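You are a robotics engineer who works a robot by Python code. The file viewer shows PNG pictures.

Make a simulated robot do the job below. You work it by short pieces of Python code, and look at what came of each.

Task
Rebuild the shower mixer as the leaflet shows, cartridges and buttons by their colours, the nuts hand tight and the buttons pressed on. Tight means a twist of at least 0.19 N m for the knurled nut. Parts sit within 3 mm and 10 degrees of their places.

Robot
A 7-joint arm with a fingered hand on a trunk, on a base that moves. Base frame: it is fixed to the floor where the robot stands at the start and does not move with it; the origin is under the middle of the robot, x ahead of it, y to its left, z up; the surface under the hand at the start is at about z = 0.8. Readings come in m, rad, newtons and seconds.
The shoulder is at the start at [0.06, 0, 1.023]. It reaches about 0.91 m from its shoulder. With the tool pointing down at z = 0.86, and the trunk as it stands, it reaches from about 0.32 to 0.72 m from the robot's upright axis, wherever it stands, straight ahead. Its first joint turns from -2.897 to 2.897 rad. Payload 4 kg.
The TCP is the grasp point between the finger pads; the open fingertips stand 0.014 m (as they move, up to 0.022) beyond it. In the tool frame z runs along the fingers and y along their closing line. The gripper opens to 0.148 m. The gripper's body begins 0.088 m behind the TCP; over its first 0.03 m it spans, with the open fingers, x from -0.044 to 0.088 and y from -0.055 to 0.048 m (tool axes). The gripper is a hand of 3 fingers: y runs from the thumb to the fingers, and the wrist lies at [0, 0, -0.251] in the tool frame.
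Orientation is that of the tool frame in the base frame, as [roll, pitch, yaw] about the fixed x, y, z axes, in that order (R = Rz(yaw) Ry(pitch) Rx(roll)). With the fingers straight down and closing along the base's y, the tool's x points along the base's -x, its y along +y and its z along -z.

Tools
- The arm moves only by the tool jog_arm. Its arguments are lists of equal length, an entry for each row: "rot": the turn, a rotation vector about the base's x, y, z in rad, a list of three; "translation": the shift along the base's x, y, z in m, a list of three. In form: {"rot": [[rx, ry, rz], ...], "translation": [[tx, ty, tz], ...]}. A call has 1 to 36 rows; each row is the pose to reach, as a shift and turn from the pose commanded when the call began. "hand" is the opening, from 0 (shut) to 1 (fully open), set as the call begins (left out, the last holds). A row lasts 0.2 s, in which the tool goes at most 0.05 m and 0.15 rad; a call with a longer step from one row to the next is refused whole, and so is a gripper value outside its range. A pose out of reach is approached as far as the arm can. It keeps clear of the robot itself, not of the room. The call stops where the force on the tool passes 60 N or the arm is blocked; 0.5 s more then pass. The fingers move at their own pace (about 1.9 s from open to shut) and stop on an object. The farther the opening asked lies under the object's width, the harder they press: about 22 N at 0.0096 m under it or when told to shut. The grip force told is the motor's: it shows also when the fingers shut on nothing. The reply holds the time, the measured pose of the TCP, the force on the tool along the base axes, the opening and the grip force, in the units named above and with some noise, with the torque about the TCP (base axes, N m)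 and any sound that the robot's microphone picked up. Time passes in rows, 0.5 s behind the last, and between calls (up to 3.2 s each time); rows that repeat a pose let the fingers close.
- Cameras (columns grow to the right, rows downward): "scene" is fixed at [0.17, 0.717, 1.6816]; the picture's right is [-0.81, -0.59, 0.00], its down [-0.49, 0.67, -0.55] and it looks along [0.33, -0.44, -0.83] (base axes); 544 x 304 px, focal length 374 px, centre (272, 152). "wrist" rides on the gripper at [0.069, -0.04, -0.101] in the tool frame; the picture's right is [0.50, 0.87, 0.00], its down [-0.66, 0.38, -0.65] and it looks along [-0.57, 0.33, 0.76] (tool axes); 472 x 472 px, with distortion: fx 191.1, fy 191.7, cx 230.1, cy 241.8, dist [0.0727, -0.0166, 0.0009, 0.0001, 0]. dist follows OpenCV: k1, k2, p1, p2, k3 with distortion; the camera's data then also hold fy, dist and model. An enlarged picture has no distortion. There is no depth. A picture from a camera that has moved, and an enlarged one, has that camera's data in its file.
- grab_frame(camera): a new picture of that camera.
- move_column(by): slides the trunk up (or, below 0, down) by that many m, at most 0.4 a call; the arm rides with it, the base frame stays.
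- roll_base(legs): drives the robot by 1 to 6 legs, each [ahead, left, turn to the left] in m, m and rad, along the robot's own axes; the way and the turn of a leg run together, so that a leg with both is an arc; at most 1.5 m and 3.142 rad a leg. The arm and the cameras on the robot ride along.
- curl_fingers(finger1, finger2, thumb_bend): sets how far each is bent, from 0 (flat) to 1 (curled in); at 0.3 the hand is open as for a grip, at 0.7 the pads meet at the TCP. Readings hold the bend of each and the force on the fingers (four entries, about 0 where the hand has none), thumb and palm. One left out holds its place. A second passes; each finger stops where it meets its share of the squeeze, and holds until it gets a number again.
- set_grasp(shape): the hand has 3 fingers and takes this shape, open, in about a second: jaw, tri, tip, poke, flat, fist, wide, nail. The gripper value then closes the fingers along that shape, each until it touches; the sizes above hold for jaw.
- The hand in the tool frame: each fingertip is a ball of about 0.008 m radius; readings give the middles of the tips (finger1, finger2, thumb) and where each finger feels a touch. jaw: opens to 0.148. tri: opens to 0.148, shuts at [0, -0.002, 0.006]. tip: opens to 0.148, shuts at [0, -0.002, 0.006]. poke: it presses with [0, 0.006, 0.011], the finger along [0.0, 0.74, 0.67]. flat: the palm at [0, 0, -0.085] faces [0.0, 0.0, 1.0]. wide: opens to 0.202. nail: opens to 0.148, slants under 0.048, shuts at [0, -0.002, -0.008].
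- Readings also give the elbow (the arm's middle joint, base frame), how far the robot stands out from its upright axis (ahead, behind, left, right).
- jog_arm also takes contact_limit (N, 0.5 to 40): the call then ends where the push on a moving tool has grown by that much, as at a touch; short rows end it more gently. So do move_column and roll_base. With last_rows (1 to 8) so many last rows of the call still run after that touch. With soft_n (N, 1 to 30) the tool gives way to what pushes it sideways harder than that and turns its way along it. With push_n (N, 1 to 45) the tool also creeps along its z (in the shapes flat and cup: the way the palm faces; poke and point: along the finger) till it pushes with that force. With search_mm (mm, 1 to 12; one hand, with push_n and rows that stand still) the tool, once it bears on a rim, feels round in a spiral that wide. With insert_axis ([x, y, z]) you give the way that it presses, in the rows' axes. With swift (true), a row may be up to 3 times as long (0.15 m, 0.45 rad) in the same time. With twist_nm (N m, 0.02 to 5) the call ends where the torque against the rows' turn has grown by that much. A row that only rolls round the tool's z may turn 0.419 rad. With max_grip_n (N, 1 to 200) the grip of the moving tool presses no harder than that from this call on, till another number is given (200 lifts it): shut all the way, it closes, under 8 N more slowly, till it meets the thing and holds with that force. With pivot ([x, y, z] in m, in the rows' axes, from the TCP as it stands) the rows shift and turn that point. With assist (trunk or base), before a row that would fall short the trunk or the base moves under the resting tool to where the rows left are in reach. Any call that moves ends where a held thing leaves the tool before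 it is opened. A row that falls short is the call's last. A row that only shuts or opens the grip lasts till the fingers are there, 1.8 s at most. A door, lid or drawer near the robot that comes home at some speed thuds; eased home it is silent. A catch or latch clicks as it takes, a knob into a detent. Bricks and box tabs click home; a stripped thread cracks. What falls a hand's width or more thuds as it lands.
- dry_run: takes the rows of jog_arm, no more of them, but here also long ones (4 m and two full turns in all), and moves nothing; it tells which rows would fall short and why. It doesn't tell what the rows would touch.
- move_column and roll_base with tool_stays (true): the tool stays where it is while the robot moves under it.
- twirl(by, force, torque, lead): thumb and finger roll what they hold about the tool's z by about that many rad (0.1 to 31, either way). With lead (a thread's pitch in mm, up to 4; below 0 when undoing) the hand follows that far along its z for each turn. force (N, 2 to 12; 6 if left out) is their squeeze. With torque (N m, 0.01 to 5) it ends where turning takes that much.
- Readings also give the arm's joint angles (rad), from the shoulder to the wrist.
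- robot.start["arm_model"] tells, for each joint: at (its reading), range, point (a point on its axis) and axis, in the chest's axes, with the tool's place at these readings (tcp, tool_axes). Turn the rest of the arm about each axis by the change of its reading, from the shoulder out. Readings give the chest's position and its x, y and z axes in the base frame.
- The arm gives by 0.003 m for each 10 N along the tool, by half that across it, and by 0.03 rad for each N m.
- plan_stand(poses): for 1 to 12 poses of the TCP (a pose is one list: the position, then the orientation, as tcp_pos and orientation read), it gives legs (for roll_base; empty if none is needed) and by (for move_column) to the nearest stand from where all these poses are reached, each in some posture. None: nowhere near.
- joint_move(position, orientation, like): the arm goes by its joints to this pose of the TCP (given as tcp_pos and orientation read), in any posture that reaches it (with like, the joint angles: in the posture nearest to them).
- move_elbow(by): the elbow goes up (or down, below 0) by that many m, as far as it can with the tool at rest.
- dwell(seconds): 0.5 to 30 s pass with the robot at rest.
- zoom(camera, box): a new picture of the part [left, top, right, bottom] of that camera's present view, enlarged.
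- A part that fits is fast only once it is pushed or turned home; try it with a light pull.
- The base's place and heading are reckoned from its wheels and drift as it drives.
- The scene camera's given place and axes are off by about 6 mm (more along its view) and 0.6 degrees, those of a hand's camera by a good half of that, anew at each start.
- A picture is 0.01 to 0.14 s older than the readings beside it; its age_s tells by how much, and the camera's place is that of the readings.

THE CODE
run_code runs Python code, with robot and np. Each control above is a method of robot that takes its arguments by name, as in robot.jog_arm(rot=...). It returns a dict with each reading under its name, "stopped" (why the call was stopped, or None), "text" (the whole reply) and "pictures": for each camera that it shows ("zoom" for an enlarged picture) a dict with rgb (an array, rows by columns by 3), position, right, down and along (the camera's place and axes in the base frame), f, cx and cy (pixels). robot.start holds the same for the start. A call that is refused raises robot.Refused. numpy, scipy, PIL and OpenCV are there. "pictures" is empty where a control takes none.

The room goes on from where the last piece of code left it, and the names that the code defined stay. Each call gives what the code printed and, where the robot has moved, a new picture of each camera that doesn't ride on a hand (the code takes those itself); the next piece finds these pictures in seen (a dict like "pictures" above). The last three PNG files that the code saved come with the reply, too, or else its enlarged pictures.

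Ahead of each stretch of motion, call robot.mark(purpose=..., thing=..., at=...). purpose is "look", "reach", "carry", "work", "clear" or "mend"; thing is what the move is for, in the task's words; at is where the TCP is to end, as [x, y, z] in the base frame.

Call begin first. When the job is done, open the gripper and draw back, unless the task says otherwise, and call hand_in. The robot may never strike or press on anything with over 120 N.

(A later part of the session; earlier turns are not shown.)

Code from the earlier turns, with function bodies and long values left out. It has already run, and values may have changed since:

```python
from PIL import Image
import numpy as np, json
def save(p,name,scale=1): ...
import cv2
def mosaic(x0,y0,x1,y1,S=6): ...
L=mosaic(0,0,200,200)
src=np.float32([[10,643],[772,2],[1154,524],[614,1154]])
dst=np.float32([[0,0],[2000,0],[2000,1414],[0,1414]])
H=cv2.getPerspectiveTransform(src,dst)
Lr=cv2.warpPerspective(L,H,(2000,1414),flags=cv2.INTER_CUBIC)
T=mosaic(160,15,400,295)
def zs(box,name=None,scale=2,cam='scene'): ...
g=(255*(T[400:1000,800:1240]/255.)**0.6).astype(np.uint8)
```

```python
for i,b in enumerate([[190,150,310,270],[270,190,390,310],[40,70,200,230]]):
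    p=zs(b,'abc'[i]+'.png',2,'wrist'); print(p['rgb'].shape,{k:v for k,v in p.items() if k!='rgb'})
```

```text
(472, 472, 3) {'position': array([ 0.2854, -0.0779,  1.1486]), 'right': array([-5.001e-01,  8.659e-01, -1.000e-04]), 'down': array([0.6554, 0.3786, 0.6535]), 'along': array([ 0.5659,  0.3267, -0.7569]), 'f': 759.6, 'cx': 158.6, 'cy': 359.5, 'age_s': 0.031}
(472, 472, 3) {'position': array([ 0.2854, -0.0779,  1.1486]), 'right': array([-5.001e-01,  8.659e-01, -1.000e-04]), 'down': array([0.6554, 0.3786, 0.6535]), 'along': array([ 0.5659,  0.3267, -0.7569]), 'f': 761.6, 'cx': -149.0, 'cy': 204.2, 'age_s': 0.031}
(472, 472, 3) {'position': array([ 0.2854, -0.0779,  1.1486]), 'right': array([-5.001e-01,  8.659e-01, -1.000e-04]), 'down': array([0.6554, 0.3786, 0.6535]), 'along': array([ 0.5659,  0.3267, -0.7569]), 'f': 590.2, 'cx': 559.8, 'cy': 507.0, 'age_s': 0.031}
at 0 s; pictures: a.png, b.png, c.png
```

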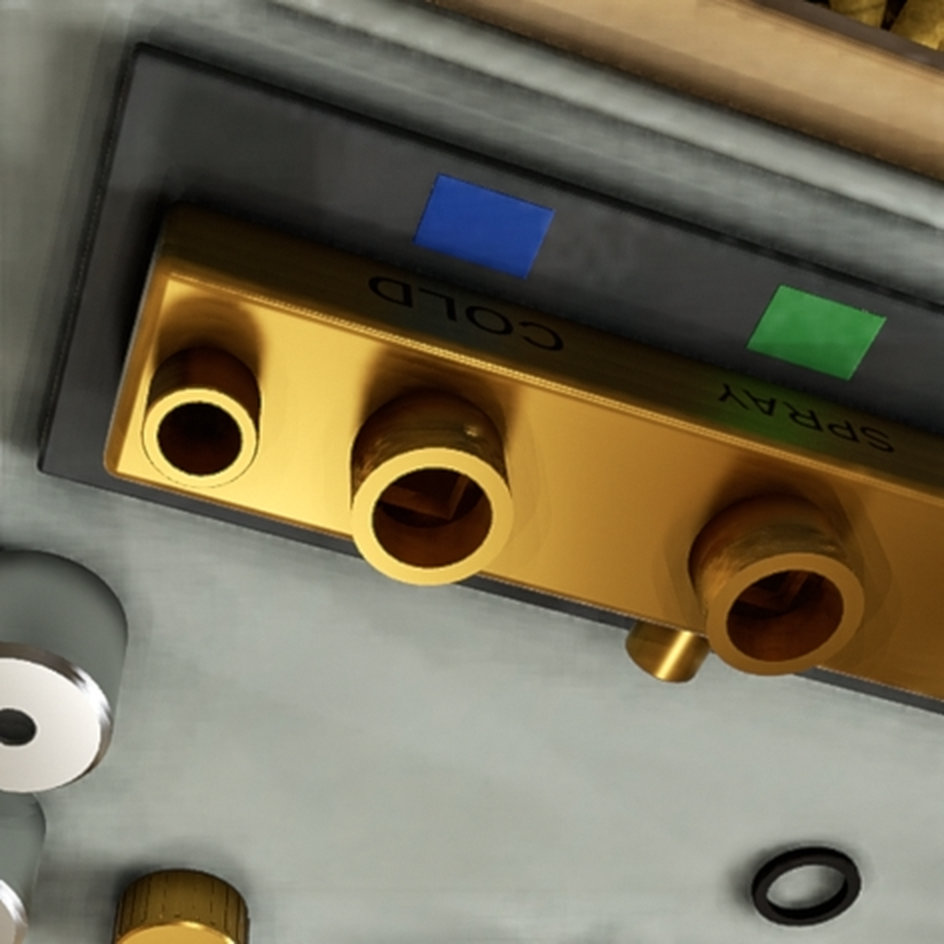

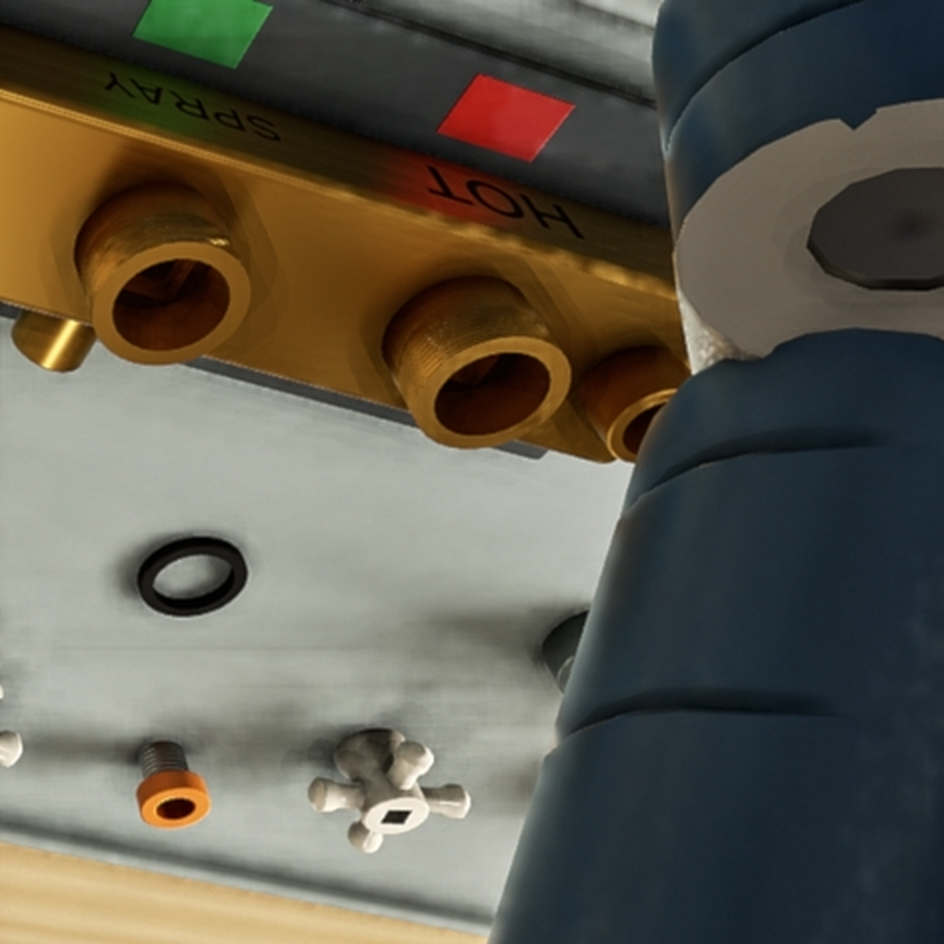

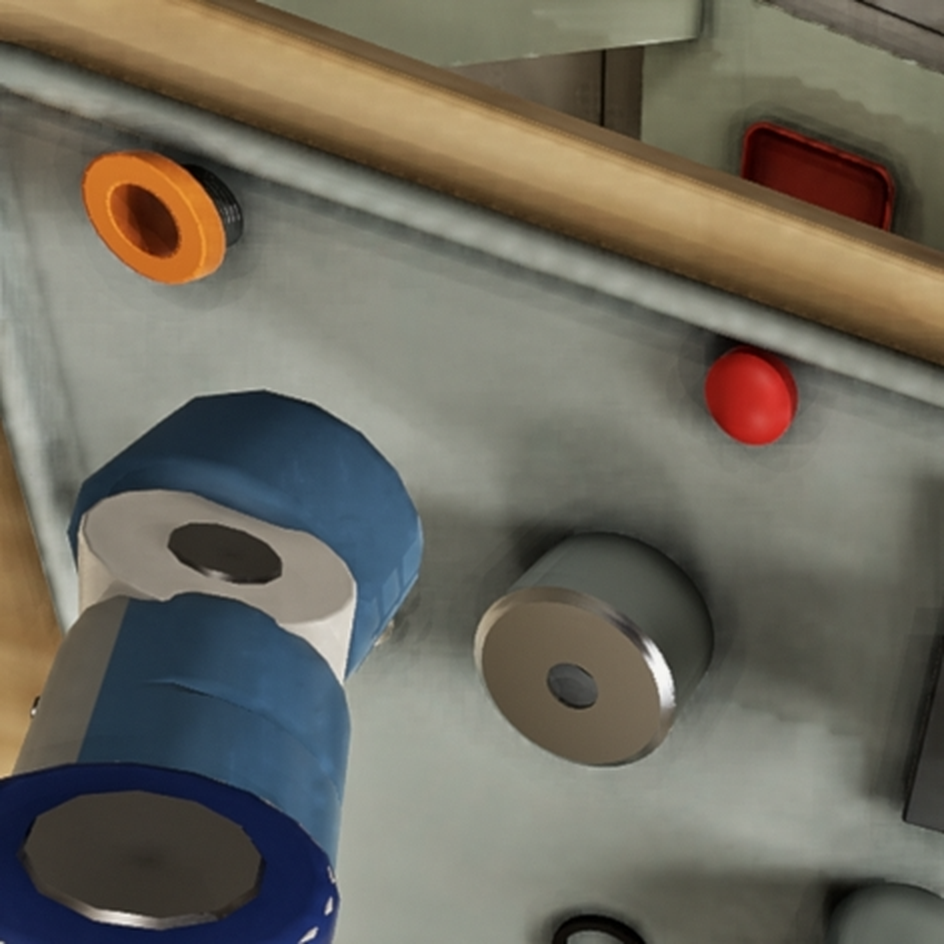

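```python
from scipy.spatial.transform import Rotation as Rot
from scipy.optimize import least_squares
from scipy.ndimage import map_coordinates, gaussian_filter
from PIL import ImageDraw
CAL={'scene':np.zeros(6),'wrist':np.zeros(6)}
def camRT(p,cal=None):
    R=np.stack([p['right'],p['down'],p['along']],1).astype(float)
    U,_,Vt=np.linalg.svd(R); R=U@Vt
    c=CAL[p['cam']] if cal is None else cal
    t=np.array(p['position'],float)+R@c[:3]
    return R@Rot.from_rotvec(c[3:]).as_matrix(),t
def proj(p,P,cal=None):
    R,t=camRT(p,cal); q=(np.asarray(P,float)-t)@R
    x=q[...,0]/q[...,2]; y=q[...,1]/q[...,2]
    if 'dist' in p:
        k1,k2,p1,p2,k3=p['dist']; r2=x*x+y*y; g=1+k1*r2+k2*r2*r2
        x,y=x*g+2*p1*x*y+p2*(r2+2*x*x), y*g+p1*(r2+2*y*y)+2*p2*x*y
    return np.stack([x*p['f']+p['cx'],y*p.get('fy',p['f'])+p['cy']],-1)
def ray(p,uv,cal=None):
    uv=np.asarray(uv,float); R,t=camRT(p,cal)
    x=(uv[...,0]-p['cx'])/p['f']; y=(uv[...,1]-p['cy'])/p.get('fy',p['f'])
    if 'dist' in p:
        k1,k2,p1,p2,k3=p['dist']; x0,y0=x.copy(),y.copy()
        for _ in range(20):
            r2=x*x+y*y; g=1+k1*r2+k2*r2*r2
            x,y=(x0-2*p1*x*y-p2*(r2+2*x*x))/g,(y0-p1*(r2+2*y*y)-2*p2*x*y)/g
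    d=np.stack([x,y,np.ones_like(x)],-1)@R.T
    return t,d/np.linalg.norm(d,axis=-1,keepdims=True)
def onz(p,uv,z,cal=None):
    t,d=ray(p,uv,cal); return t+d*((z-t[2])/d[...,2])[...,None]
def tri(obs):
    A=np.zeros((3,3)); b=np.zeros(3); rs=[]
    for p,uv in obs:
        t,d=ray(p,uv); M=np.eye(3)-np.outer(d,d); A+=M; b+=M@t; rs.append((t,M))
    X=np.linalg.solve(A,b); return X,[round(float(np.linalg.norm(M@(X-t)))*1000,2) for t,M in rs]
def grab(cam):
    p=dict(robot.grab_frame(camera=cam)['pictures'][cam]); p['cam']=cam; return p
def zs(box,name=None,scale=2,cam='scene'):
    p=dict(robot.zoom(camera=cam,box=[int(round(b)) for b in box])['pictures']['zoom']); p['cam']=cam
    if name: save(p,name,scale)
    return p
S0=grab('scene')
def zat(cam,P,half=None,full=None):
    if cam=='scene':
        u,v=proj(S0,P); hw=45 if half is None else half; hh=hw*304/544
        u=np.clip(u,hw,544-hw); v=np.clip(v,hh,304-hh)
        return zs([u-hw,v-hh,u+hw,v+hh],cam='scene')
    f=grab('wrist') if full is None else full
    u,v=proj(f,P); h=40 if half is None else half
    u=np.clip(u,h,472-h); v=np.clip(v,h,472-h)
    return zs([u-h,v-h,u+h,v+h],cam='wrist')
def samp(p,P,order=1):
    uv=proj(p,P); im=p['rgb'].astype(np.float32)
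    return np.stack([map_coordinates(im[...,k],[uv[...,1]-.5,uv[...,0]-.5],order=order,mode='constant') for k in range(3)],-1)
def ortho(p,c,half=0.03,n=480,gam=1.0):
    # top view: up = +x, left = +y
    a=(np.arange(n)+.5)/n*2*half-half
    P=np.stack([c[0]-a[:,None]+0*a[None,:],c[1]-a[None,:]+0*a[:,None],np.full((n,n),c[2])],-1)
    im=np.clip(samp(p,P,3),0,255)
    return (255*(im/255)**gam).astype(np.uint8)
# mosaic camera
PT=dict(S0); PT.update(rgb=T,f=374.0*6,cx=(272-160)*6,cy=(152-15)*6)
W0=grab('wrist')
wa=zs([190,150,310,270],cam='wrist'); wb=zs([270,190,390,310],cam='wrist'); wc=zs([40,70,200,230],cam='wrist')
def cT(u,v): return (800+u/2.5,400+v/2.5)
pairs={'inB':(cT(778,124),wa,(200,438)),'B':(cT(699,288),wa,(432,516)),'G':(cT(552,616),wa,(785,615)),'R':(cT(394,968),wb,(495,393)),
'labB1':(cT(837,493),wa,(414,241)),'labB2':(cT(918,519),wa,(440,174)),'labR3':(cT(597,1311),wb,(575,104)),
'ring3':((651,795),wb,(193,578)),'filt2':((436,770),wb,(175,806)),'filt1':((1330,250),wc,(145,220)),'sl1':((1147,302),wc,(573,686)),'btnR':((1257,432),wc,(748,397)),'h3':((413,908),wb,(396,817))}
for k,(a,w,b) in pairs.items():
    X,e=tri([(PT,a),(w,np.array(b)/2)]); print(k,X.round(4),e)
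```

```text
inB [ 0.4413 -0.0175  0.8689] [1.73, 1.73]
B [0.4303 0.0329 0.8748] [1.79, 1.79]
G [0.4123 0.1163 0.8746] [1.33, 1.33]
R [0.3938 0.1993 0.8753] [1.37, 1.37]
labB1 [0.4003 0.0129 0.8161] [1.54, 1.54]
labB2 [0.3841 0.0095 0.8166] [1.41, 1.41]
labR3 [0.3418 0.2025 0.8158] [0.8, 0.8]
ring3 [0.5259 0.2454 0.8078] [2.13, 2.13]
filt2 [0.6069 0.3036 0.8271] [1.91, 1.91]
filt1 [ 0.431  -0.2499  0.8306] [2.45, 2.45]
sl1 [ 0.4846 -0.136   0.8493] [2.52, 2.52]
btnR [ 0.4034 -0.1218  0.8154] [2.37, 2.37]
h3 [0.5657 0.3692 0.8329] [1.07, 1.07]
at 0 s; pictures: 046_zoom.png, 047_zoom.png, 048_zoom.png
```

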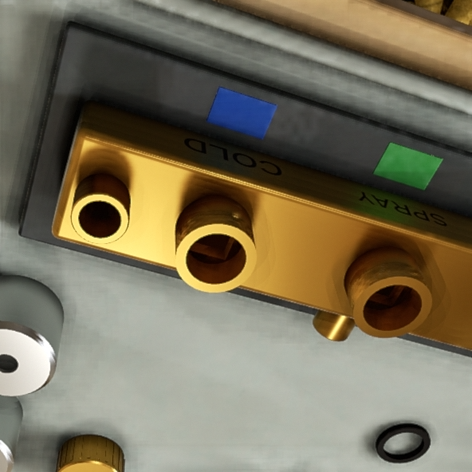

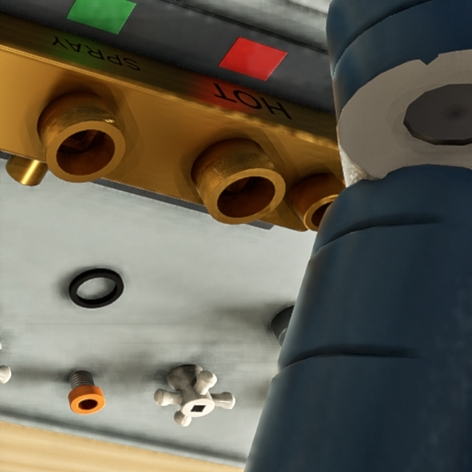

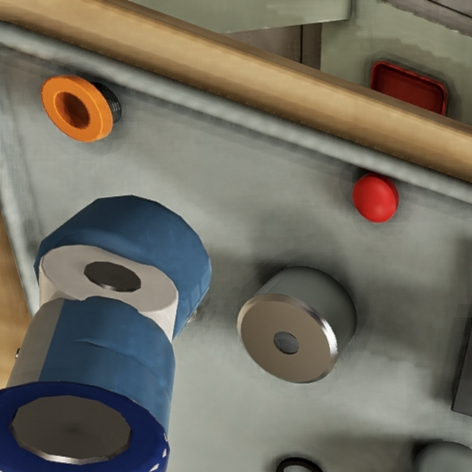

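```python
ZT=0.805
def mk(u,v,z): return onz(PT,(u,v),z)
items={'ring1':(836,141,.809,60),'ring2':(903,285,.809,64),'ring3':(651,795,.809,75),
'slA':(1147,302,.849,101),'slB':(761,323,.849,102),'slC':(908,379,.849,104),
'nutA':(662,440,.83,87),'nutB':(315,1147,.83,107),'nutC':(834,1290,.83,110),
'hA':(1175,212,.835,98),'hB':(549,626,.835,104),'hC':(413,908,.835,126),
'f1':(1330,250,.829,48),'f2':(436,770,.829,54),
'bR':(1257,434,.814,46),'bB':(572,1208,.814,54),'bG':(740,1528,.814,58),
'cG':(330+619/3,950+252/3,.835,59),'cR':(330+428/3,950+610/3,.835,62),'cB':(330+224/3,950+988/3,.835,64),
'g1':(708,1128,.815,68),'g2':(650,1248,.815,70),'g3':(589,1381,.815,73),
'B':(*cT(699,288),.875,186/2.5),'Bi':(*cT(699,288),.875,138/2.5),'G':(*cT(552,616),.875,195/2.5),'R':(*cT(394,968),.875,203/2.5),'inB':(*cT(778,124),.869,128/2.5),'inR':(*cT(285,1221),.869,144/2.5),'inRi':(*cT(285,1221),.869,106/2.5)}
POS={}
for k,(u,v,z,w) in items.items():
    X=mk(u,v,z); POS[k]=X; print(k,X.round(4),'w mm',round(1000*np.linalg.norm(mk(u-w/2,v,z)-mk(u+w/2,v,z)),1))
for k,(u,v) in {'cG':(602,95),'cR':(401,462),'cB':(187,855)}.items():
    for z in (0.87,0.88,0.89): print(k,z,mk(330+u/3,950+v/3,z).round(4))
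im=ortho(PT,[0.48,0.16,ZT],0.5,1500)[400:1100]
Image.fromarray(im).save('a.png')
```

```text
ring1 [ 0.7147 -0.1889  0.809 ] w mm 35.0
ring2 [ 0.6181 -0.1115  0.809 ] w mm 35.4
ring3 [0.5277 0.2452 0.809 ] w mm 35.2
slA [ 0.4872 -0.1385  0.849 ] w mm 53.0
slB [ 0.6419 -0.006   0.849 ] w mm 53.2
slC [ 0.5582 -0.0175  0.849 ] w mm 53.2
nutA [0.6453 0.0765 0.83  ] w mm 44.6
nutB [0.5265 0.4809 0.83  ] w mm 44.4
nutC [0.3178 0.4056 0.83  ] w mm 44.0
hA [ 0.515  -0.2235  0.835 ] w mm 54.0
hB [0.6148 0.2094 0.835 ] w mm 49.9
hC [0.5659 0.3697 0.835 ] w mm 55.6
f1 [ 0.434  -0.2536  0.829 ] w mm 26.3
f2 [0.608  0.3036 0.829 ] w mm 25.0
bR [ 0.4055 -0.1229  0.814 ] w mm 24.1
bB [0.4286 0.4343 0.814 ] w mm 22.5
bG [0.2959 0.5009 0.814 ] w mm 22.3
cG [0.4832 0.3869 0.835 ] w mm 25.1
cR [0.4701 0.4461 0.835 ] w mm 25.5
cB [0.4574 0.5048 0.835 ] w mm 25.5
g1 [0.404  0.3715 0.815 ] w mm 28.9
g2 [0.3916 0.4297 0.815 ] w mm 28.8
g3 [0.3776 0.4892 0.815 ] w mm 29.0
B [0.4321 0.0323 0.875 ] w mm 35.2
Bi [0.4321 0.0323 0.875 ] w mm 26.1
G [0.4136 0.1161 0.875 ] w mm 35.4
R [0.3954 0.1988 0.875 ] w mm 35.3
inB [ 0.4431 -0.0184  0.869 ] w mm 25.0
inR [0.3841 0.2501 0.869 ] w mm 24.5
inRi [0.3841 0.2501 0.869 ] w mm 18.1
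cG 0.87 [0.4873 0.3827 0.87  ]
cG 0.88 [0.4834 0.3868 0.88  ]
cG 0.89 [0.4795 0.3909 0.89  ]
cR 0.87 [0.4742 0.4426 0.87  ]
cR 0.88 [0.4705 0.446  0.88  ]
cR 0.89 [0.4667 0.4494 0.89  ]
cB 0.87 [0.4611 0.5024 0.87  ]
cB 0.88 [0.4575 0.5051 0.88  ]
cB 0.89 [0.4539 0.5077 0.89  ]
at 0 s; pictures: a.png
```

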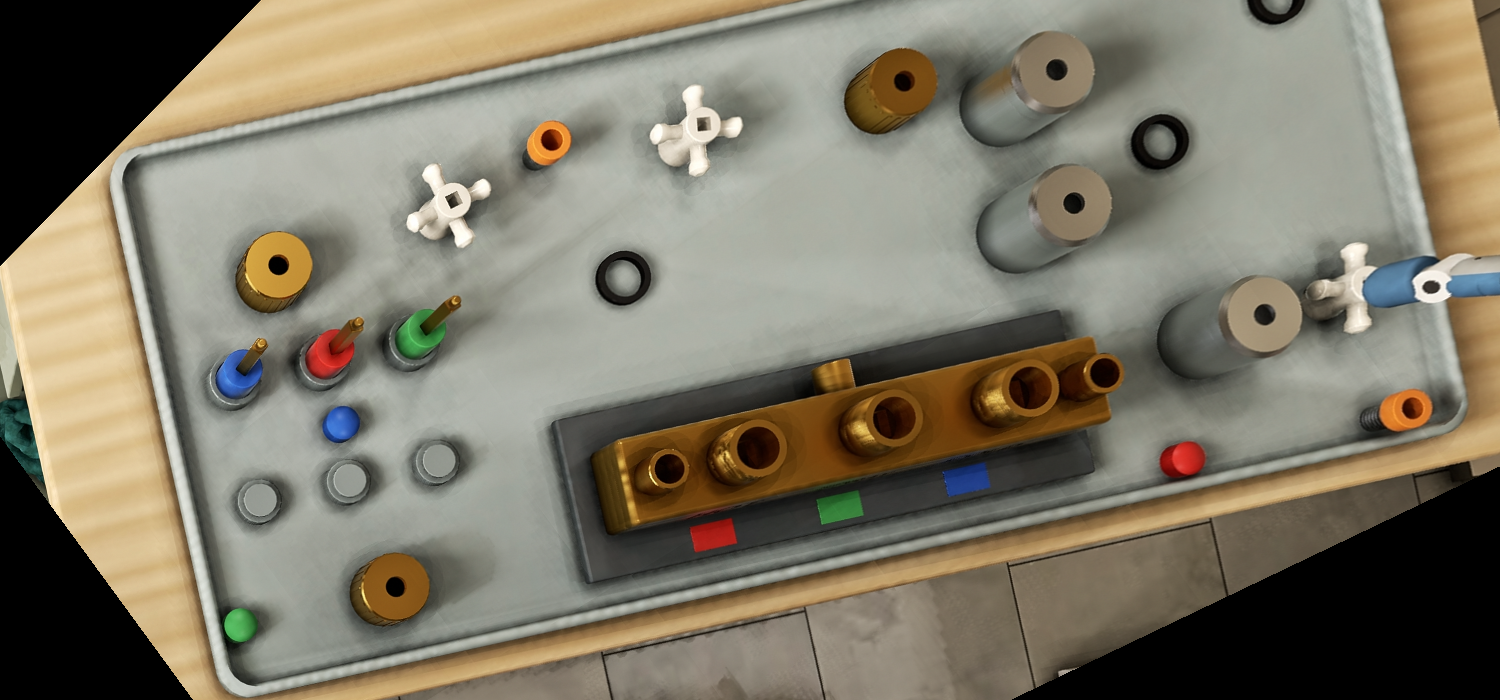

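```python
def ori(yaw): return [np.pi,0,np.pi+yaw]
poses=[[0.7147,-0.1889,0.815]+ori(0),[0.5265,0.4809,0.825]+ori(0),[0.4574,0.5048,0.92]+ori(0),[0.4055,-0.1229,0.815]+ori(0),[0.395,0.199,0.98]+ori(0),[0.443,-0.018,0.88]+ori(0),[0.7147,-0.1889,0.88]+ori(0),[0.5265,0.4809,0.9]+ori(0)]
print(robot.plan_stand(poses=poses)['text'])
cur=np.array(robot.start['tcp_pos'])
for P in poses[:3]:
    print(P[:3],robot.dry_run(rot=[[0,0,0]],translation=[list(np.array(P[:3])-cur)])['text'])
p=zs([330,60,544,304],'a.png',2)
```

```text
legs: [[0.075, 0.0, 0.0]]
by: 0.1
[0.7147, -0.1889, 0.815] would fall short: row 1 (row 1: the arm is stretched; short by 0.022 m and 0.0 rad; no clear posture reaches the last pose from here; it does with the base 0.1 m ahead and 0.0 to the left; it does with the tool turned by [0.0, -0.524, 0.0] rad about the base axes; with assist the robot looks for a place from which the rows are in reach)
fingertips at the last pose, as now bent (base frame): [[0.643, -0.148, 0.809], [0.785, -0.148, 0.809], [0.714, -0.271, 0.809]]
[0.5265, 0.4809, 0.825] would fall short: row 1 (row 1: the arm is stretched; short by 0.009 m and 0.0 rad; no clear posture reaches the last pose from here; it does with the base 0.1 m ahead and 0.0 to the left; it does with the tool turned by [0.192, -0.192, 0.0] rad about the base axes; with assist the robot looks for a place from which the rows are in reach)
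fingertips at the last pose, as now bent (base frame): [[0.455, 0.521, 0.819], [0.597, 0.521, 0.819], [0.526, 0.398, 0.819]]
[0.4574, 0.5048, 0.92] every row is in reach
fingertips at the last pose, as now bent (base frame): [[0.386, 0.545, 0.914], [0.528, 0.545, 0.914], [0.457, 0.422, 0.914]]
at 0 s; pictures: scene, a.png
```

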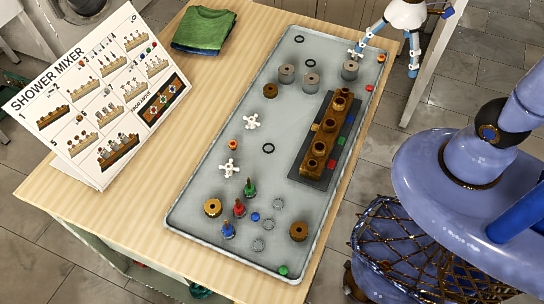

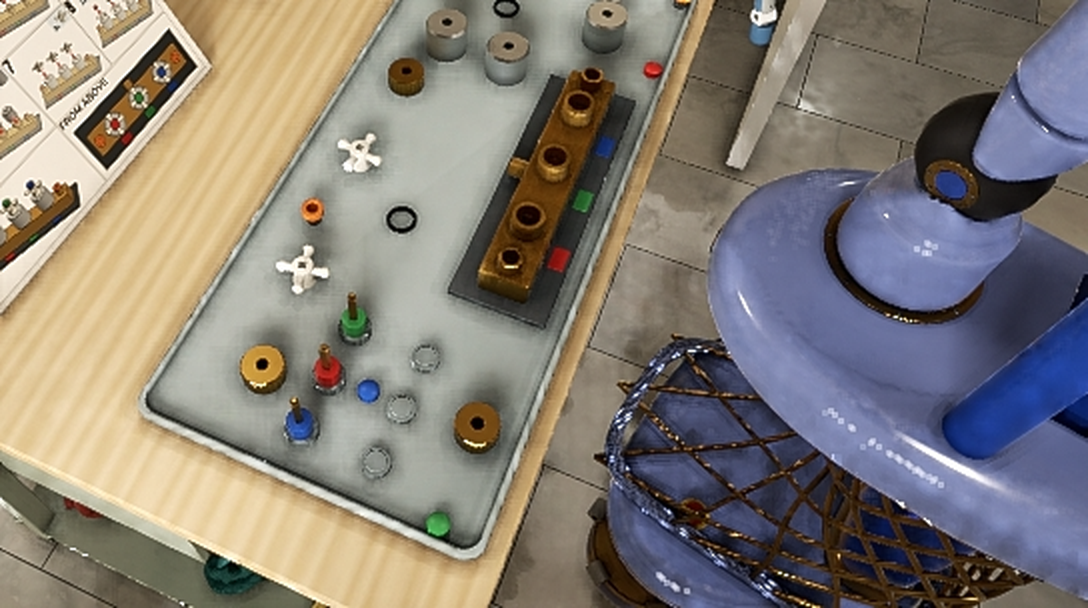

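```python
for uv in [(710,270),(715,240),(740,195),(730,340)]:
    print(uv,[onz(p,np.array(uv)/2,z).round(3) for z in (0.7,0.8,0.85)])
print('edge',[onz(p,np.array(uv)/2,0.8).round(3) for uv in [(712,0),(625,250),(492,600)]])
print('basket',[[onz(p,np.array(uv)/2,z).round(3) for z in (0.2,0.3,0.4)] for uv in [(610,420),(672,340)]])
print('wheel',[onz(p,np.array(uv)/2,0.08).round(3) for uv in [(590,520)]])
for uv in [(600,120),(650,165),(720,188),(590,30)]:
    print(uv,[onz(W0,np.array(uv)/2,z).round(3) for z in (0.7,0.8,0.85)])
for uv in [(460,70),(510,140),(580,175)]:
    print(uv,[onz(W0,np.array(uv)/2,z).round(3) for z in (0.2,0.3,0.4)])
p2=zs([130,0,400,200],'a.png',2,'wrist')
```

```text
(710, 270) [array([0.221, 0.025, 0.7  ]), array([0.216, 0.095, 0.8  ]), array([0.213, 0.13 , 0.85 ])]
(715, 240) [array([ 0.235, -0.019,  0.7  ]), array([0.229, 0.056, 0.8  ]), array([0.225, 0.093, 0.85 ])]
(740, 195) [array([ 0.24 , -0.102,  0.7  ]), array([ 0.233, -0.018,  0.8  ]), array([0.229, 0.024, 0.85 ])]
(730, 340) [array([0.159, 0.098, 0.7  ]), array([0.16 , 0.161, 0.8  ]), array([0.161, 0.192, 0.85 ])]
edge [array([ 0.404, -0.295,  0.8  ]), array([0.304, 0.127, 0.8  ]), array([0.219, 0.526, 0.8  ])]
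basket [[array([0.251, 0.039, 0.2  ]), array([0.245, 0.084, 0.3  ]), array([0.24, 0.13, 0.4 ])], [array([ 0.236, -0.157,  0.2  ]), array([ 0.232, -0.098,  0.3  ]), array([ 0.227, -0.039,  0.4  ])]]
wheel [array([0.196, 0.162, 0.08 ])]
(600, 120) [array([0.219, 0.017, 0.7  ]), array([ 0.234, -0.004,  0.8  ]), array([ 0.241, -0.014,  0.85 ])]
(650, 165) [array([0.218, 0.076, 0.7  ]), array([0.233, 0.041, 0.8  ]), array([0.241, 0.024, 0.85 ])]
(720, 188) [array([0.199, 0.143, 0.7  ]), array([0.218, 0.094, 0.8  ]), array([0.228, 0.069, 0.85 ])]
(590, 30) [array([ 0.188, -0.023,  0.7  ]), array([ 0.21 , -0.035,  0.8  ]), array([ 0.221, -0.041,  0.85 ])]
(460, 70) [array([ 0.216, -0.118,  0.2  ]), array([ 0.224, -0.114,  0.3  ]), array([ 0.231, -0.11 ,  0.4  ])]
(510, 140) [array([0.243, 0.001, 0.2  ]), array([ 0.247, -0.007,  0.3  ]), array([ 0.252, -0.016,  0.4  ])]
(580, 175) [array([0.216, 0.143, 0.2  ]), array([0.224, 0.12 , 0.3  ]), array([0.231, 0.097, 0.4  ])]
at 0 s; pictures: a.png
```

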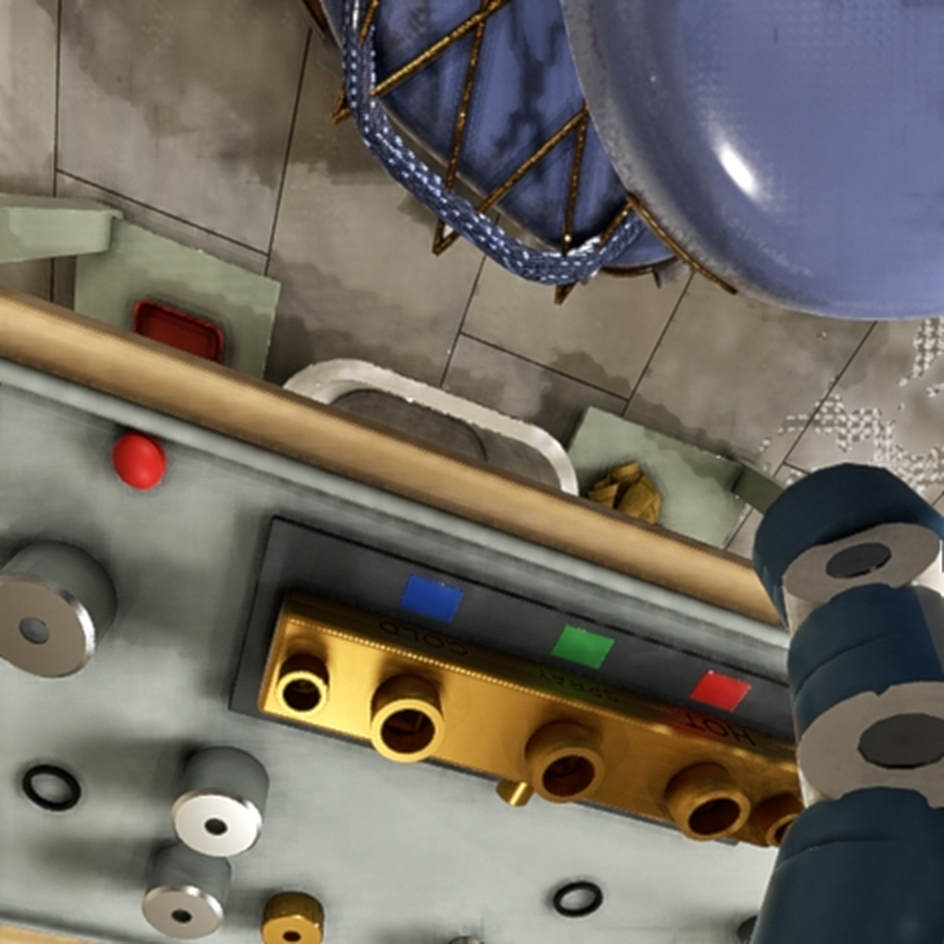

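```python
robot.mark(purpose='reach',thing='first orange filter',at=[0.433,-0.252,0.832])
r=robot.roll_base(legs=[[0.045,0,0]]); print(r['text'])
LAST=r
for i in range(3):
    g=robot.grab_frame(camera='wrist'); w=g['pictures']['wrist']; print(w['position'],w['right'],w['along'],[ (k,g[k]) for k in g if k in('tcp_pos','time_s','orientation')])
```

```text
time_s: 1.2
tcp_pos: [0.3999, -0.039, 1.0477]
orientation: [-3.141, -0.001, 3.141]
force: [0.7, 0.2, -0.8]
ft_torque: [-0.01, 0.03, 0.0]
finger_gap: 0.148
finger_force: 0.1
shape: jaw
bend: [0.3, 0.3, 0.3]
finger forces: [0.0, 0.0, 0.0, 0.1, 0.0, 0.1]
fingertips: [[0.0707, 0.0407, 0.006], [-0.0714, 0.0415, 0.0058], [0.0002, -0.0813, 0.0064]]
joint angles: [0.283, -0.176, 0.133, 2.047, 0.024, 1.269, -1.73]
elbow: [0.0826, 0.0111, 1.3606]
trunk travel left (down, up): [-0.458, 0.132]
robot x, y, heading: [0.0449, -0.0007, 0.001]
stands out: [0.437, 0.317, 0.328, 0.261]
chest position: [0.0453, 0.001, 1.0214]
chest axes: [[1.0, 0.0005, -0.0003], [-0.0005, 1.0, -0.0001], [0.0003, 0.0001, 1.0]]
[ 0.3304 -0.0778  1.1487] [-5.009e-01  8.655e-01 -3.000e-04] [ 0.5659  0.3273 -0.7567] []
[ 0.3304 -0.0778  1.1487] [-5.009e-01  8.655e-01 -3.000e-04] [ 0.5659  0.3273 -0.7567] []
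[ 0.3304 -0.0778  1.1487] [-5.009e-01  8.655e-01 -3.000e-04] [ 0.5659  0.3273 -0.7567] []
at 1 s; pictures: scene
```

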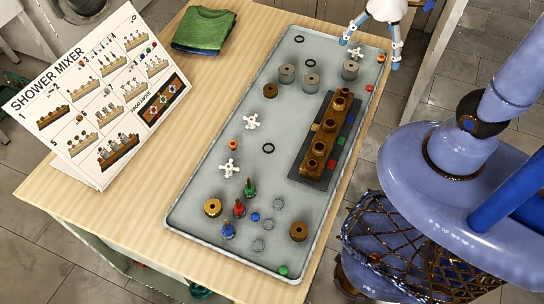

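```python
R0=np.diag([-1.,1,-1])
CO=np.array([0.0693,-0.04,-0.101])
_a=np.array([-0.5659,0.3267,0.7569]); _a/=np.linalg.norm(_a); _r=np.array([0.5,np.sqrt(.75),0]); _d=np.cross(_a,_r)
RC=np.stack([_r,_d,_a],1)
def toolpose(w=None):
    w=grab('wrist') if w is None else w
    R,t=camRT(w,np.zeros(6)); Rt=R@RC.T
    return t-Rt@CO,Rt
def yawof(R): 
    M=R@R0.T; return np.degrees(np.arctan2(M[1,0]-M[0,1],M[0,0]+M[1,1]))
def tiltof(R): return np.degrees(R[:2,2]).round(2)
def Ry(yaw): return Rot.from_euler('z',yaw,degrees=True).as_matrix()@R0
YAW=[0.0]
def curyaw(R):
    y=yawof(R); return y+360*np.round((YAW[0]-y)/360)
LOG=[]
def rep(r,extra=True):
    global LAST
    LAST=r; P,R=toolpose(); YAW[0]=curyaw(R)
    LOG.append((np.array(r['tcp_pos']),P,R))
    print('t',r['time_s'],'P',(P*1000).round(1),'yaw',round(YAW[0],2),'tilt',tiltof(R),'F',r['force'],'T',r['ft_torque'],'gap',r['finger_gap'],'ff',r['finger_force'],r['finger forces'],'j7',r['joint angles'][6],'STOP:' if r['stopped'] else '',r['stopped'] or '')
    known=('time_s','tcp_pos','orientation','force','ft_torque','finger_gap','finger_force','shape','bend','finger forces','fingertips','joint angles','elbow','trunk travel','robot x','stands out','chest')
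    for l in r['text'].split('\n'):
        if l and not l.startswith(known): print('   ',l)
    return r
def path(pts,dyaw=0,v=0.2,w=35,yspan=(0,1),blend=0.03,nmin=2):
    # pts: relative waypoints (start at 0); returns rows, eased, corners rounded
    pts=[np.zeros(3)]+[np.array(q,float) for q in pts]
    dense=[pts[0]]
    for i in range(1,len(pts)-1):
        a,b,c=pts[i-1],pts[i],pts[i+1]; la,lc=np.linalg.norm(b-a),np.linalg.norm(c-b)
        k=min(blend,la/2,lc/2)
        if k<1e-5: dense.append(b); continue
        A=b+(a-b)/la*k; C=b+(c-b)/lc*k
        for s in np.linspace(0,1,9): dense.append((1-s)**2*A+2*s*(1-s)*b+s*s*C)
    dense.append(pts[-1]); dense=np.array(dense)
    s=np.r_[0,np.cumsum(np.linalg.norm(np.diff(dense,axis=0),axis=1))]; Lh=s[-1]
    n=max(nmin,int(np.ceil(Lh/(v*0.2))))
    while True:
        u=np.arange(1,n+1)/n; e=0.55*(u*u*(3-2*u))+0.45*u
        tr=np.stack([np.interp(e*Lh,s,dense[:,k]) for k in range(3)],1) if Lh>1e-7 else np.zeros((n,3))
        fy=np.clip((e-yspan[0])/(yspan[1]-yspan[0]),0,1)
        st=np.linalg.norm(np.diff(np.vstack([np.zeros(3),tr]),axis=0),axis=1).max()
        sy=np.abs(np.diff(np.r_[0,fy])).max()*abs(np.radians(dyaw))
        if st<=min(0.049,v*0.2*1.3) and sy<=0.143: break
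        n+=1
    return tr,fy
def go(target,yaw=None,via=(),v=0.2,yspan=(0,1),hold=0,level=True,tilt=None,blend=0.03,nmin=2,**kw):
    P,R=toolpose(); y0=curyaw(R); yaw=y0 if yaw is None else yaw
    tr,fy=path([np.array(q,float)-P for q in list(via)+[target]],yaw-y0,v,yspan=yspan,blend=blend,nmin=nmin)
    Rg=Ry(yaw) if tilt is None else Rot.from_rotvec(tilt).as_matrix()@Ry(yaw)
    dy=np.radians(yaw-y0)
    corr=Rot.from_matrix(Rg@(Rot.from_rotvec([0,0,dy]).as_matrix()@R).T).as_rotvec() if level else np.zeros(3)
    rot=[(Rot.from_rotvec(corr*f)*Rot.from_rotvec([0,0,dy*f])).as_rotvec() for f in fy]
    rot=[list(map(float,x)) for x in rot]; tr=[list(map(float,x)) for x in tr]
    rot+= [rot[-1]]*hold; tr+=[tr[-1]]*hold
    r=robot.jog_arm(rot=rot,translation=tr,**kw); YAW[0]=yaw if not r['stopped'] else (yaw+y0)/2
    return rep(r)
def gradimg(im,sig):
    im=im.astype(np.float32)
    gy=np.stack([gaussian_filter(im[...,k],sig,order=(1,0)) for k in range(3)],-1)
    gx=np.stack([gaussian_filter(im[...,k],sig,order=(0,1)) for k in range(3)],-1)
    return gy,gx
VIS=[]
def fitc(p,c,r,search=0.004,dr=0.0007,arc=None,gam=0.6,lab='',pol=0,vis=True):
    c=np.array(c,float); half=r+search+dr+0.003; n=300; px=2*half/n
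    im=ortho(p,c,half,n,gam)
    R_,t_=camRT(p); res=np.linalg.norm(c-t_)/p['f']
    gy,gx=gradimg(im,max(1.0,0.7*res/px))
    ang=np.radians(np.arange(0,360,4.) if arc is None else np.arange(arc[0],arc[1],3.))
    ny,nx=-np.cos(ang),-np.sin(ang)   # row, col directions
    def rad(Y,X,order):
        a=np.stack([map_coordinates(gy[...,k],[Y,X],order=order,mode='nearest') for k in range(3)],-1)
        b=np.stack([map_coordinates(gx[...,k],[Y,X],order=order,mode='nearest') for k in range(3)],-1)
        g=a*ny[:,None]+b*nx[:,None]; m=np.linalg.norm(g,axis=-1)
        if pol: m=m*(np.sign(g.sum(-1))==pol)
        return m
    st=max(0.0003,search/12)/px; o=np.arange(-search/px,search/px+1e-6,st); rs=(r+np.linspace(-dr,dr,5 if dr>0 else 1))/px
    OY,OX,RR=np.meshgrid(o,o,rs,indexing='ij'); m0=n/2-.5
    m=rad(m0+OY[...,None]+RR[...,None]*ny,m0+OX[...,None]+RR[...,None]*nx,0)
    sc=np.sqrt(m).mean(-1); i=np.unravel_index(sc.argmax(),sc.shape); q=np.array([m0+OY[i],m0+OX[i],RR[i]])
    for wdt in (max(0.0007,1.5*res),max(0.0004,res)):
        ds=np.linspace(-wdt,wdt,31)/px
        m=rad(q[0]+(q[2]+ds[:,None])*ny,q[1]+(q[2]+ds[:,None])*nx,1)
        j=m.argmax(0); ok=(j>0)&(j<30)&(m.max(0)>0.25*np.median(m.max(0))); jj=np.clip(j,1,29); k=np.arange(len(ang))
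        a,b,cc=m[jj-1,k],m[jj,k],m[jj+1,k]; off=np.clip(0.5*(a-cc)/(a-2*b+cc-1e-9),-1,1)
        rr=q[2]+ds[jj]+off*(ds[1]-ds[0]); EY,EX=(q[0]+rr*ny)[ok],(q[1]+rr*nx)[ok]
        if ok.sum()<8: print(lab,'fit failed'); return None
        r0=r/px
        f=least_squares(lambda z:np.r_[np.hypot(EY-z[0],EX-z[1])-z[2],(z[2]-r0)*(30 if dr==0 else 0)],q,loss='cauchy',f_scale=0.35*res/px); q=f.x
    inl=np.abs(f.fun[:-1])<0.7*res/px
    X=np.array([c[0]-(q[0]-m0)*px,c[1]-(q[1]-m0)*px,c[2]])
    if vis:
        I=Image.fromarray(im); d=ImageDraw.Draw(I)
        for y,x,g in zip(EY,EX,inl): d.point((x+.5,y+.5),fill=(0,255,255) if g else (255,0,255)); d.point((x+1.5,y+.5),fill=(0,255,255) if g else (255,0,255))
        d.text((3,3),f'{lab} {inl.sum()}/{len(ang)} d={2000*q[2]*px:.2f}',fill=(255,255,0)); VIS.append(I)
    return dict(X=X,r=q[2]*px,uv=proj(p,X),q=inl.sum()/len(ang),res=res,p={k:v for k,v in p.items() if k!='rgb'})
def sheet(name='a.png',cols=5):
    if not VIS: return
    w=max(i.width for i in VIS); h=max(i.height for i in VIS); cols=min(cols,len(VIS)); rows=(len(VIS)+cols-1)//cols
    S=Image.new('RGB',(cols*w,rows*h))
    for i,I in enumerate(VIS): S.paste(I,((i%cols)*w,(i//cols)*h))
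    S.save(name); VIS.clear()
# features: name -> [centre, radius, polarity(outward brighter=+1)]
FE={'B':[[0.4310,0.0326,0.875],0.013,1],'G':[[0.413,0.116,0.875],0.013,1],'R':[[0.3945,0.199,0.875],0.013,1],
'inB':[[0.442,-0.018,0.869],0.009,1],'inR':[[0.3835,0.250,0.869],0.009,1],
'slA':[[0.486,-0.137,0.849],0.0065,1],'slB':[[0.641,-0.005,0.849],0.0065,1],'slC':[[0.557,-0.016,0.849],0.0065,1],
'nutA':[[0.644,0.077,0.83],0.0065,1],'nutB':[[0.526,0.481,0.83],0.0065,1],'nutC':[[0.317,0.406,0.83],0.0065,1],
'f1':[[0.432,-0.252,0.83],0.007,1],'f2':[[0.607,0.3036,0.829],0.007,1]}
for k in FE: FE[k][0]=np.array(FE[k][0])
OBS=[]
def meas(cam,names,search=0.004,add=True,minq=0.6):
    full=grab('wrist') if cam=='wrist' else None; out={}
    for k in names:
        c,r,pol=FE[k]
        if cam=='wrist':
            R_,t_=camRT(full); q=(c-t_)@R_
            if q[2]<=0.02: print(k,'behind'); continue
            u,v=proj(full,c)
            if not(8<u<464 and 8<v<464): print(k,'outside'); continue
            h=max(40,1.25*191*(r+search+0.004)/q[2]*np.linalg.norm(q)/q[2])
            p=zat(cam,c,h,full)
        else: p=zat(cam,c)
        f=fitc(p,c,r,search,lab=cam[0]+' '+k,pol=pol)
        if f is None: continue
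        print(cam,k,(f['X']*1000).round(2),'d',round(f['r']*2000,2),'q',round(f['q'],2),'dev',((f['X']-c)*1000).round(2)[:2])
        f['name']=k; out[k]=f
        if add and f['q']>=minq: OBS.append(f)
    return out
meas('scene',list(FE)); sheet('a.png')
meas('wrist',list(FE)); sheet('b.png')
print(toolpose())
```

```text
scene B [431.89  32.4  875.  ] d 26.03 q 1.0 dev [ 0.89 -0.2 ]
scene G [413.52 115.83 875.  ] d 26.03 q 1.0 dev [ 0.52 -0.17]
scene R [395.13 199.33 875.  ] d 25.99 q 1.0 dev [0.63 0.33]
scene inB [443.12 -18.6  869.  ] d 18.13 q 1.0 dev [ 1.12 -0.6 ]
scene inR [383.89 250.4  869.  ] d 18.18 q 1.0 dev [0.39 0.4 ]
scene slA [ 486.81 -138.02  849.  ] d 13.35 q 1.0 dev [ 0.81 -1.02]
scene slB [641.86  -6.3  849.  ] d 13.32 q 1.0 dev [ 0.86 -1.3 ]
scene slC [557.41 -17.27 849.  ] d 13.29 q 1.0 dev [ 0.41 -1.27]
scene nutA [645.35  75.88 830.  ] d 13.29 q 1.0 dev [ 1.35 -1.12]
scene nutB [526.36 481.06 830.  ] d 13.3 q 1.0 dev [0.36 0.06]
scene nutC [317.56 405.69 830.  ] d 12.17 q 0.73 dev [ 0.56 -0.31]
scene f1 [ 433.31 -253.33  830.  ] d 13.64 q 1.0 dev [ 1.31 -1.33]
scene f2 [607.77 303.68 829.  ] d 13.81 q 1.0 dev [0.77 0.08]
wrist B [429.59  33.86 875.  ] d 25.73 q 1.0 dev [-1.41  1.26]
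wrist G [411.65 116.79 875.  ] d 25.83 q 1.0 dev [-1.35  0.79]
wrist R [393.71 199.94 875.  ] d 25.8 q 0.6 dev [-0.79  0.94]
wrist inB [440.52 -16.78 869.  ] d 17.91 q 1.0 dev [-1.48  1.22]
wrist inR [383.6  254.09 869.  ] d 19.32 q 0.29 dev [0.1  4.09]
wrist slA [ 482.53 -134.93  849.  ] d 11.91 q 0.59 dev [-3.47  2.07]
wrist slB [636.39  -5.2  849.  ] d 13.08 q 1.0 dev [-4.61 -0.2 ]
wrist slC [553.26 -15.87 849.  ] d 13.14 q 1.0 dev [-3.74  0.13]
wrist nutA [639.84  74.87 830.  ] d 12.93 q 1.0 dev [-4.16 -2.13]
wrist nutB [528.27 476.73 830.  ] d 11.89 q 0.63 dev [ 2.27 -4.27]
wrist nutC [317.23 404.44 830.  ] d 13.07 q 1.0 dev [ 0.23 -1.56]
wrist f1 [ 430.08 -249.1   830.  ] d 13.76 q 0.76 dev [-1.92  2.9 ]
wrist f2 [604.53 303.35 829.  ] d 13.28 q 1.0 dev [-2.47 -0.25]
(array([ 0.3997062 , -0.0377317 ,  1.04773133]), array([[-1.00000484e+00, -1.07131262e-03,  4.82315174e-04],
       [-1.06497086e-03,  9.99993907e-01, -5.20182904e-05],
       [-4.74881234e-04, -3.97505410e-05, -9.99999882e-01]]))
at 1 s; pictures: a.png, b.png
```

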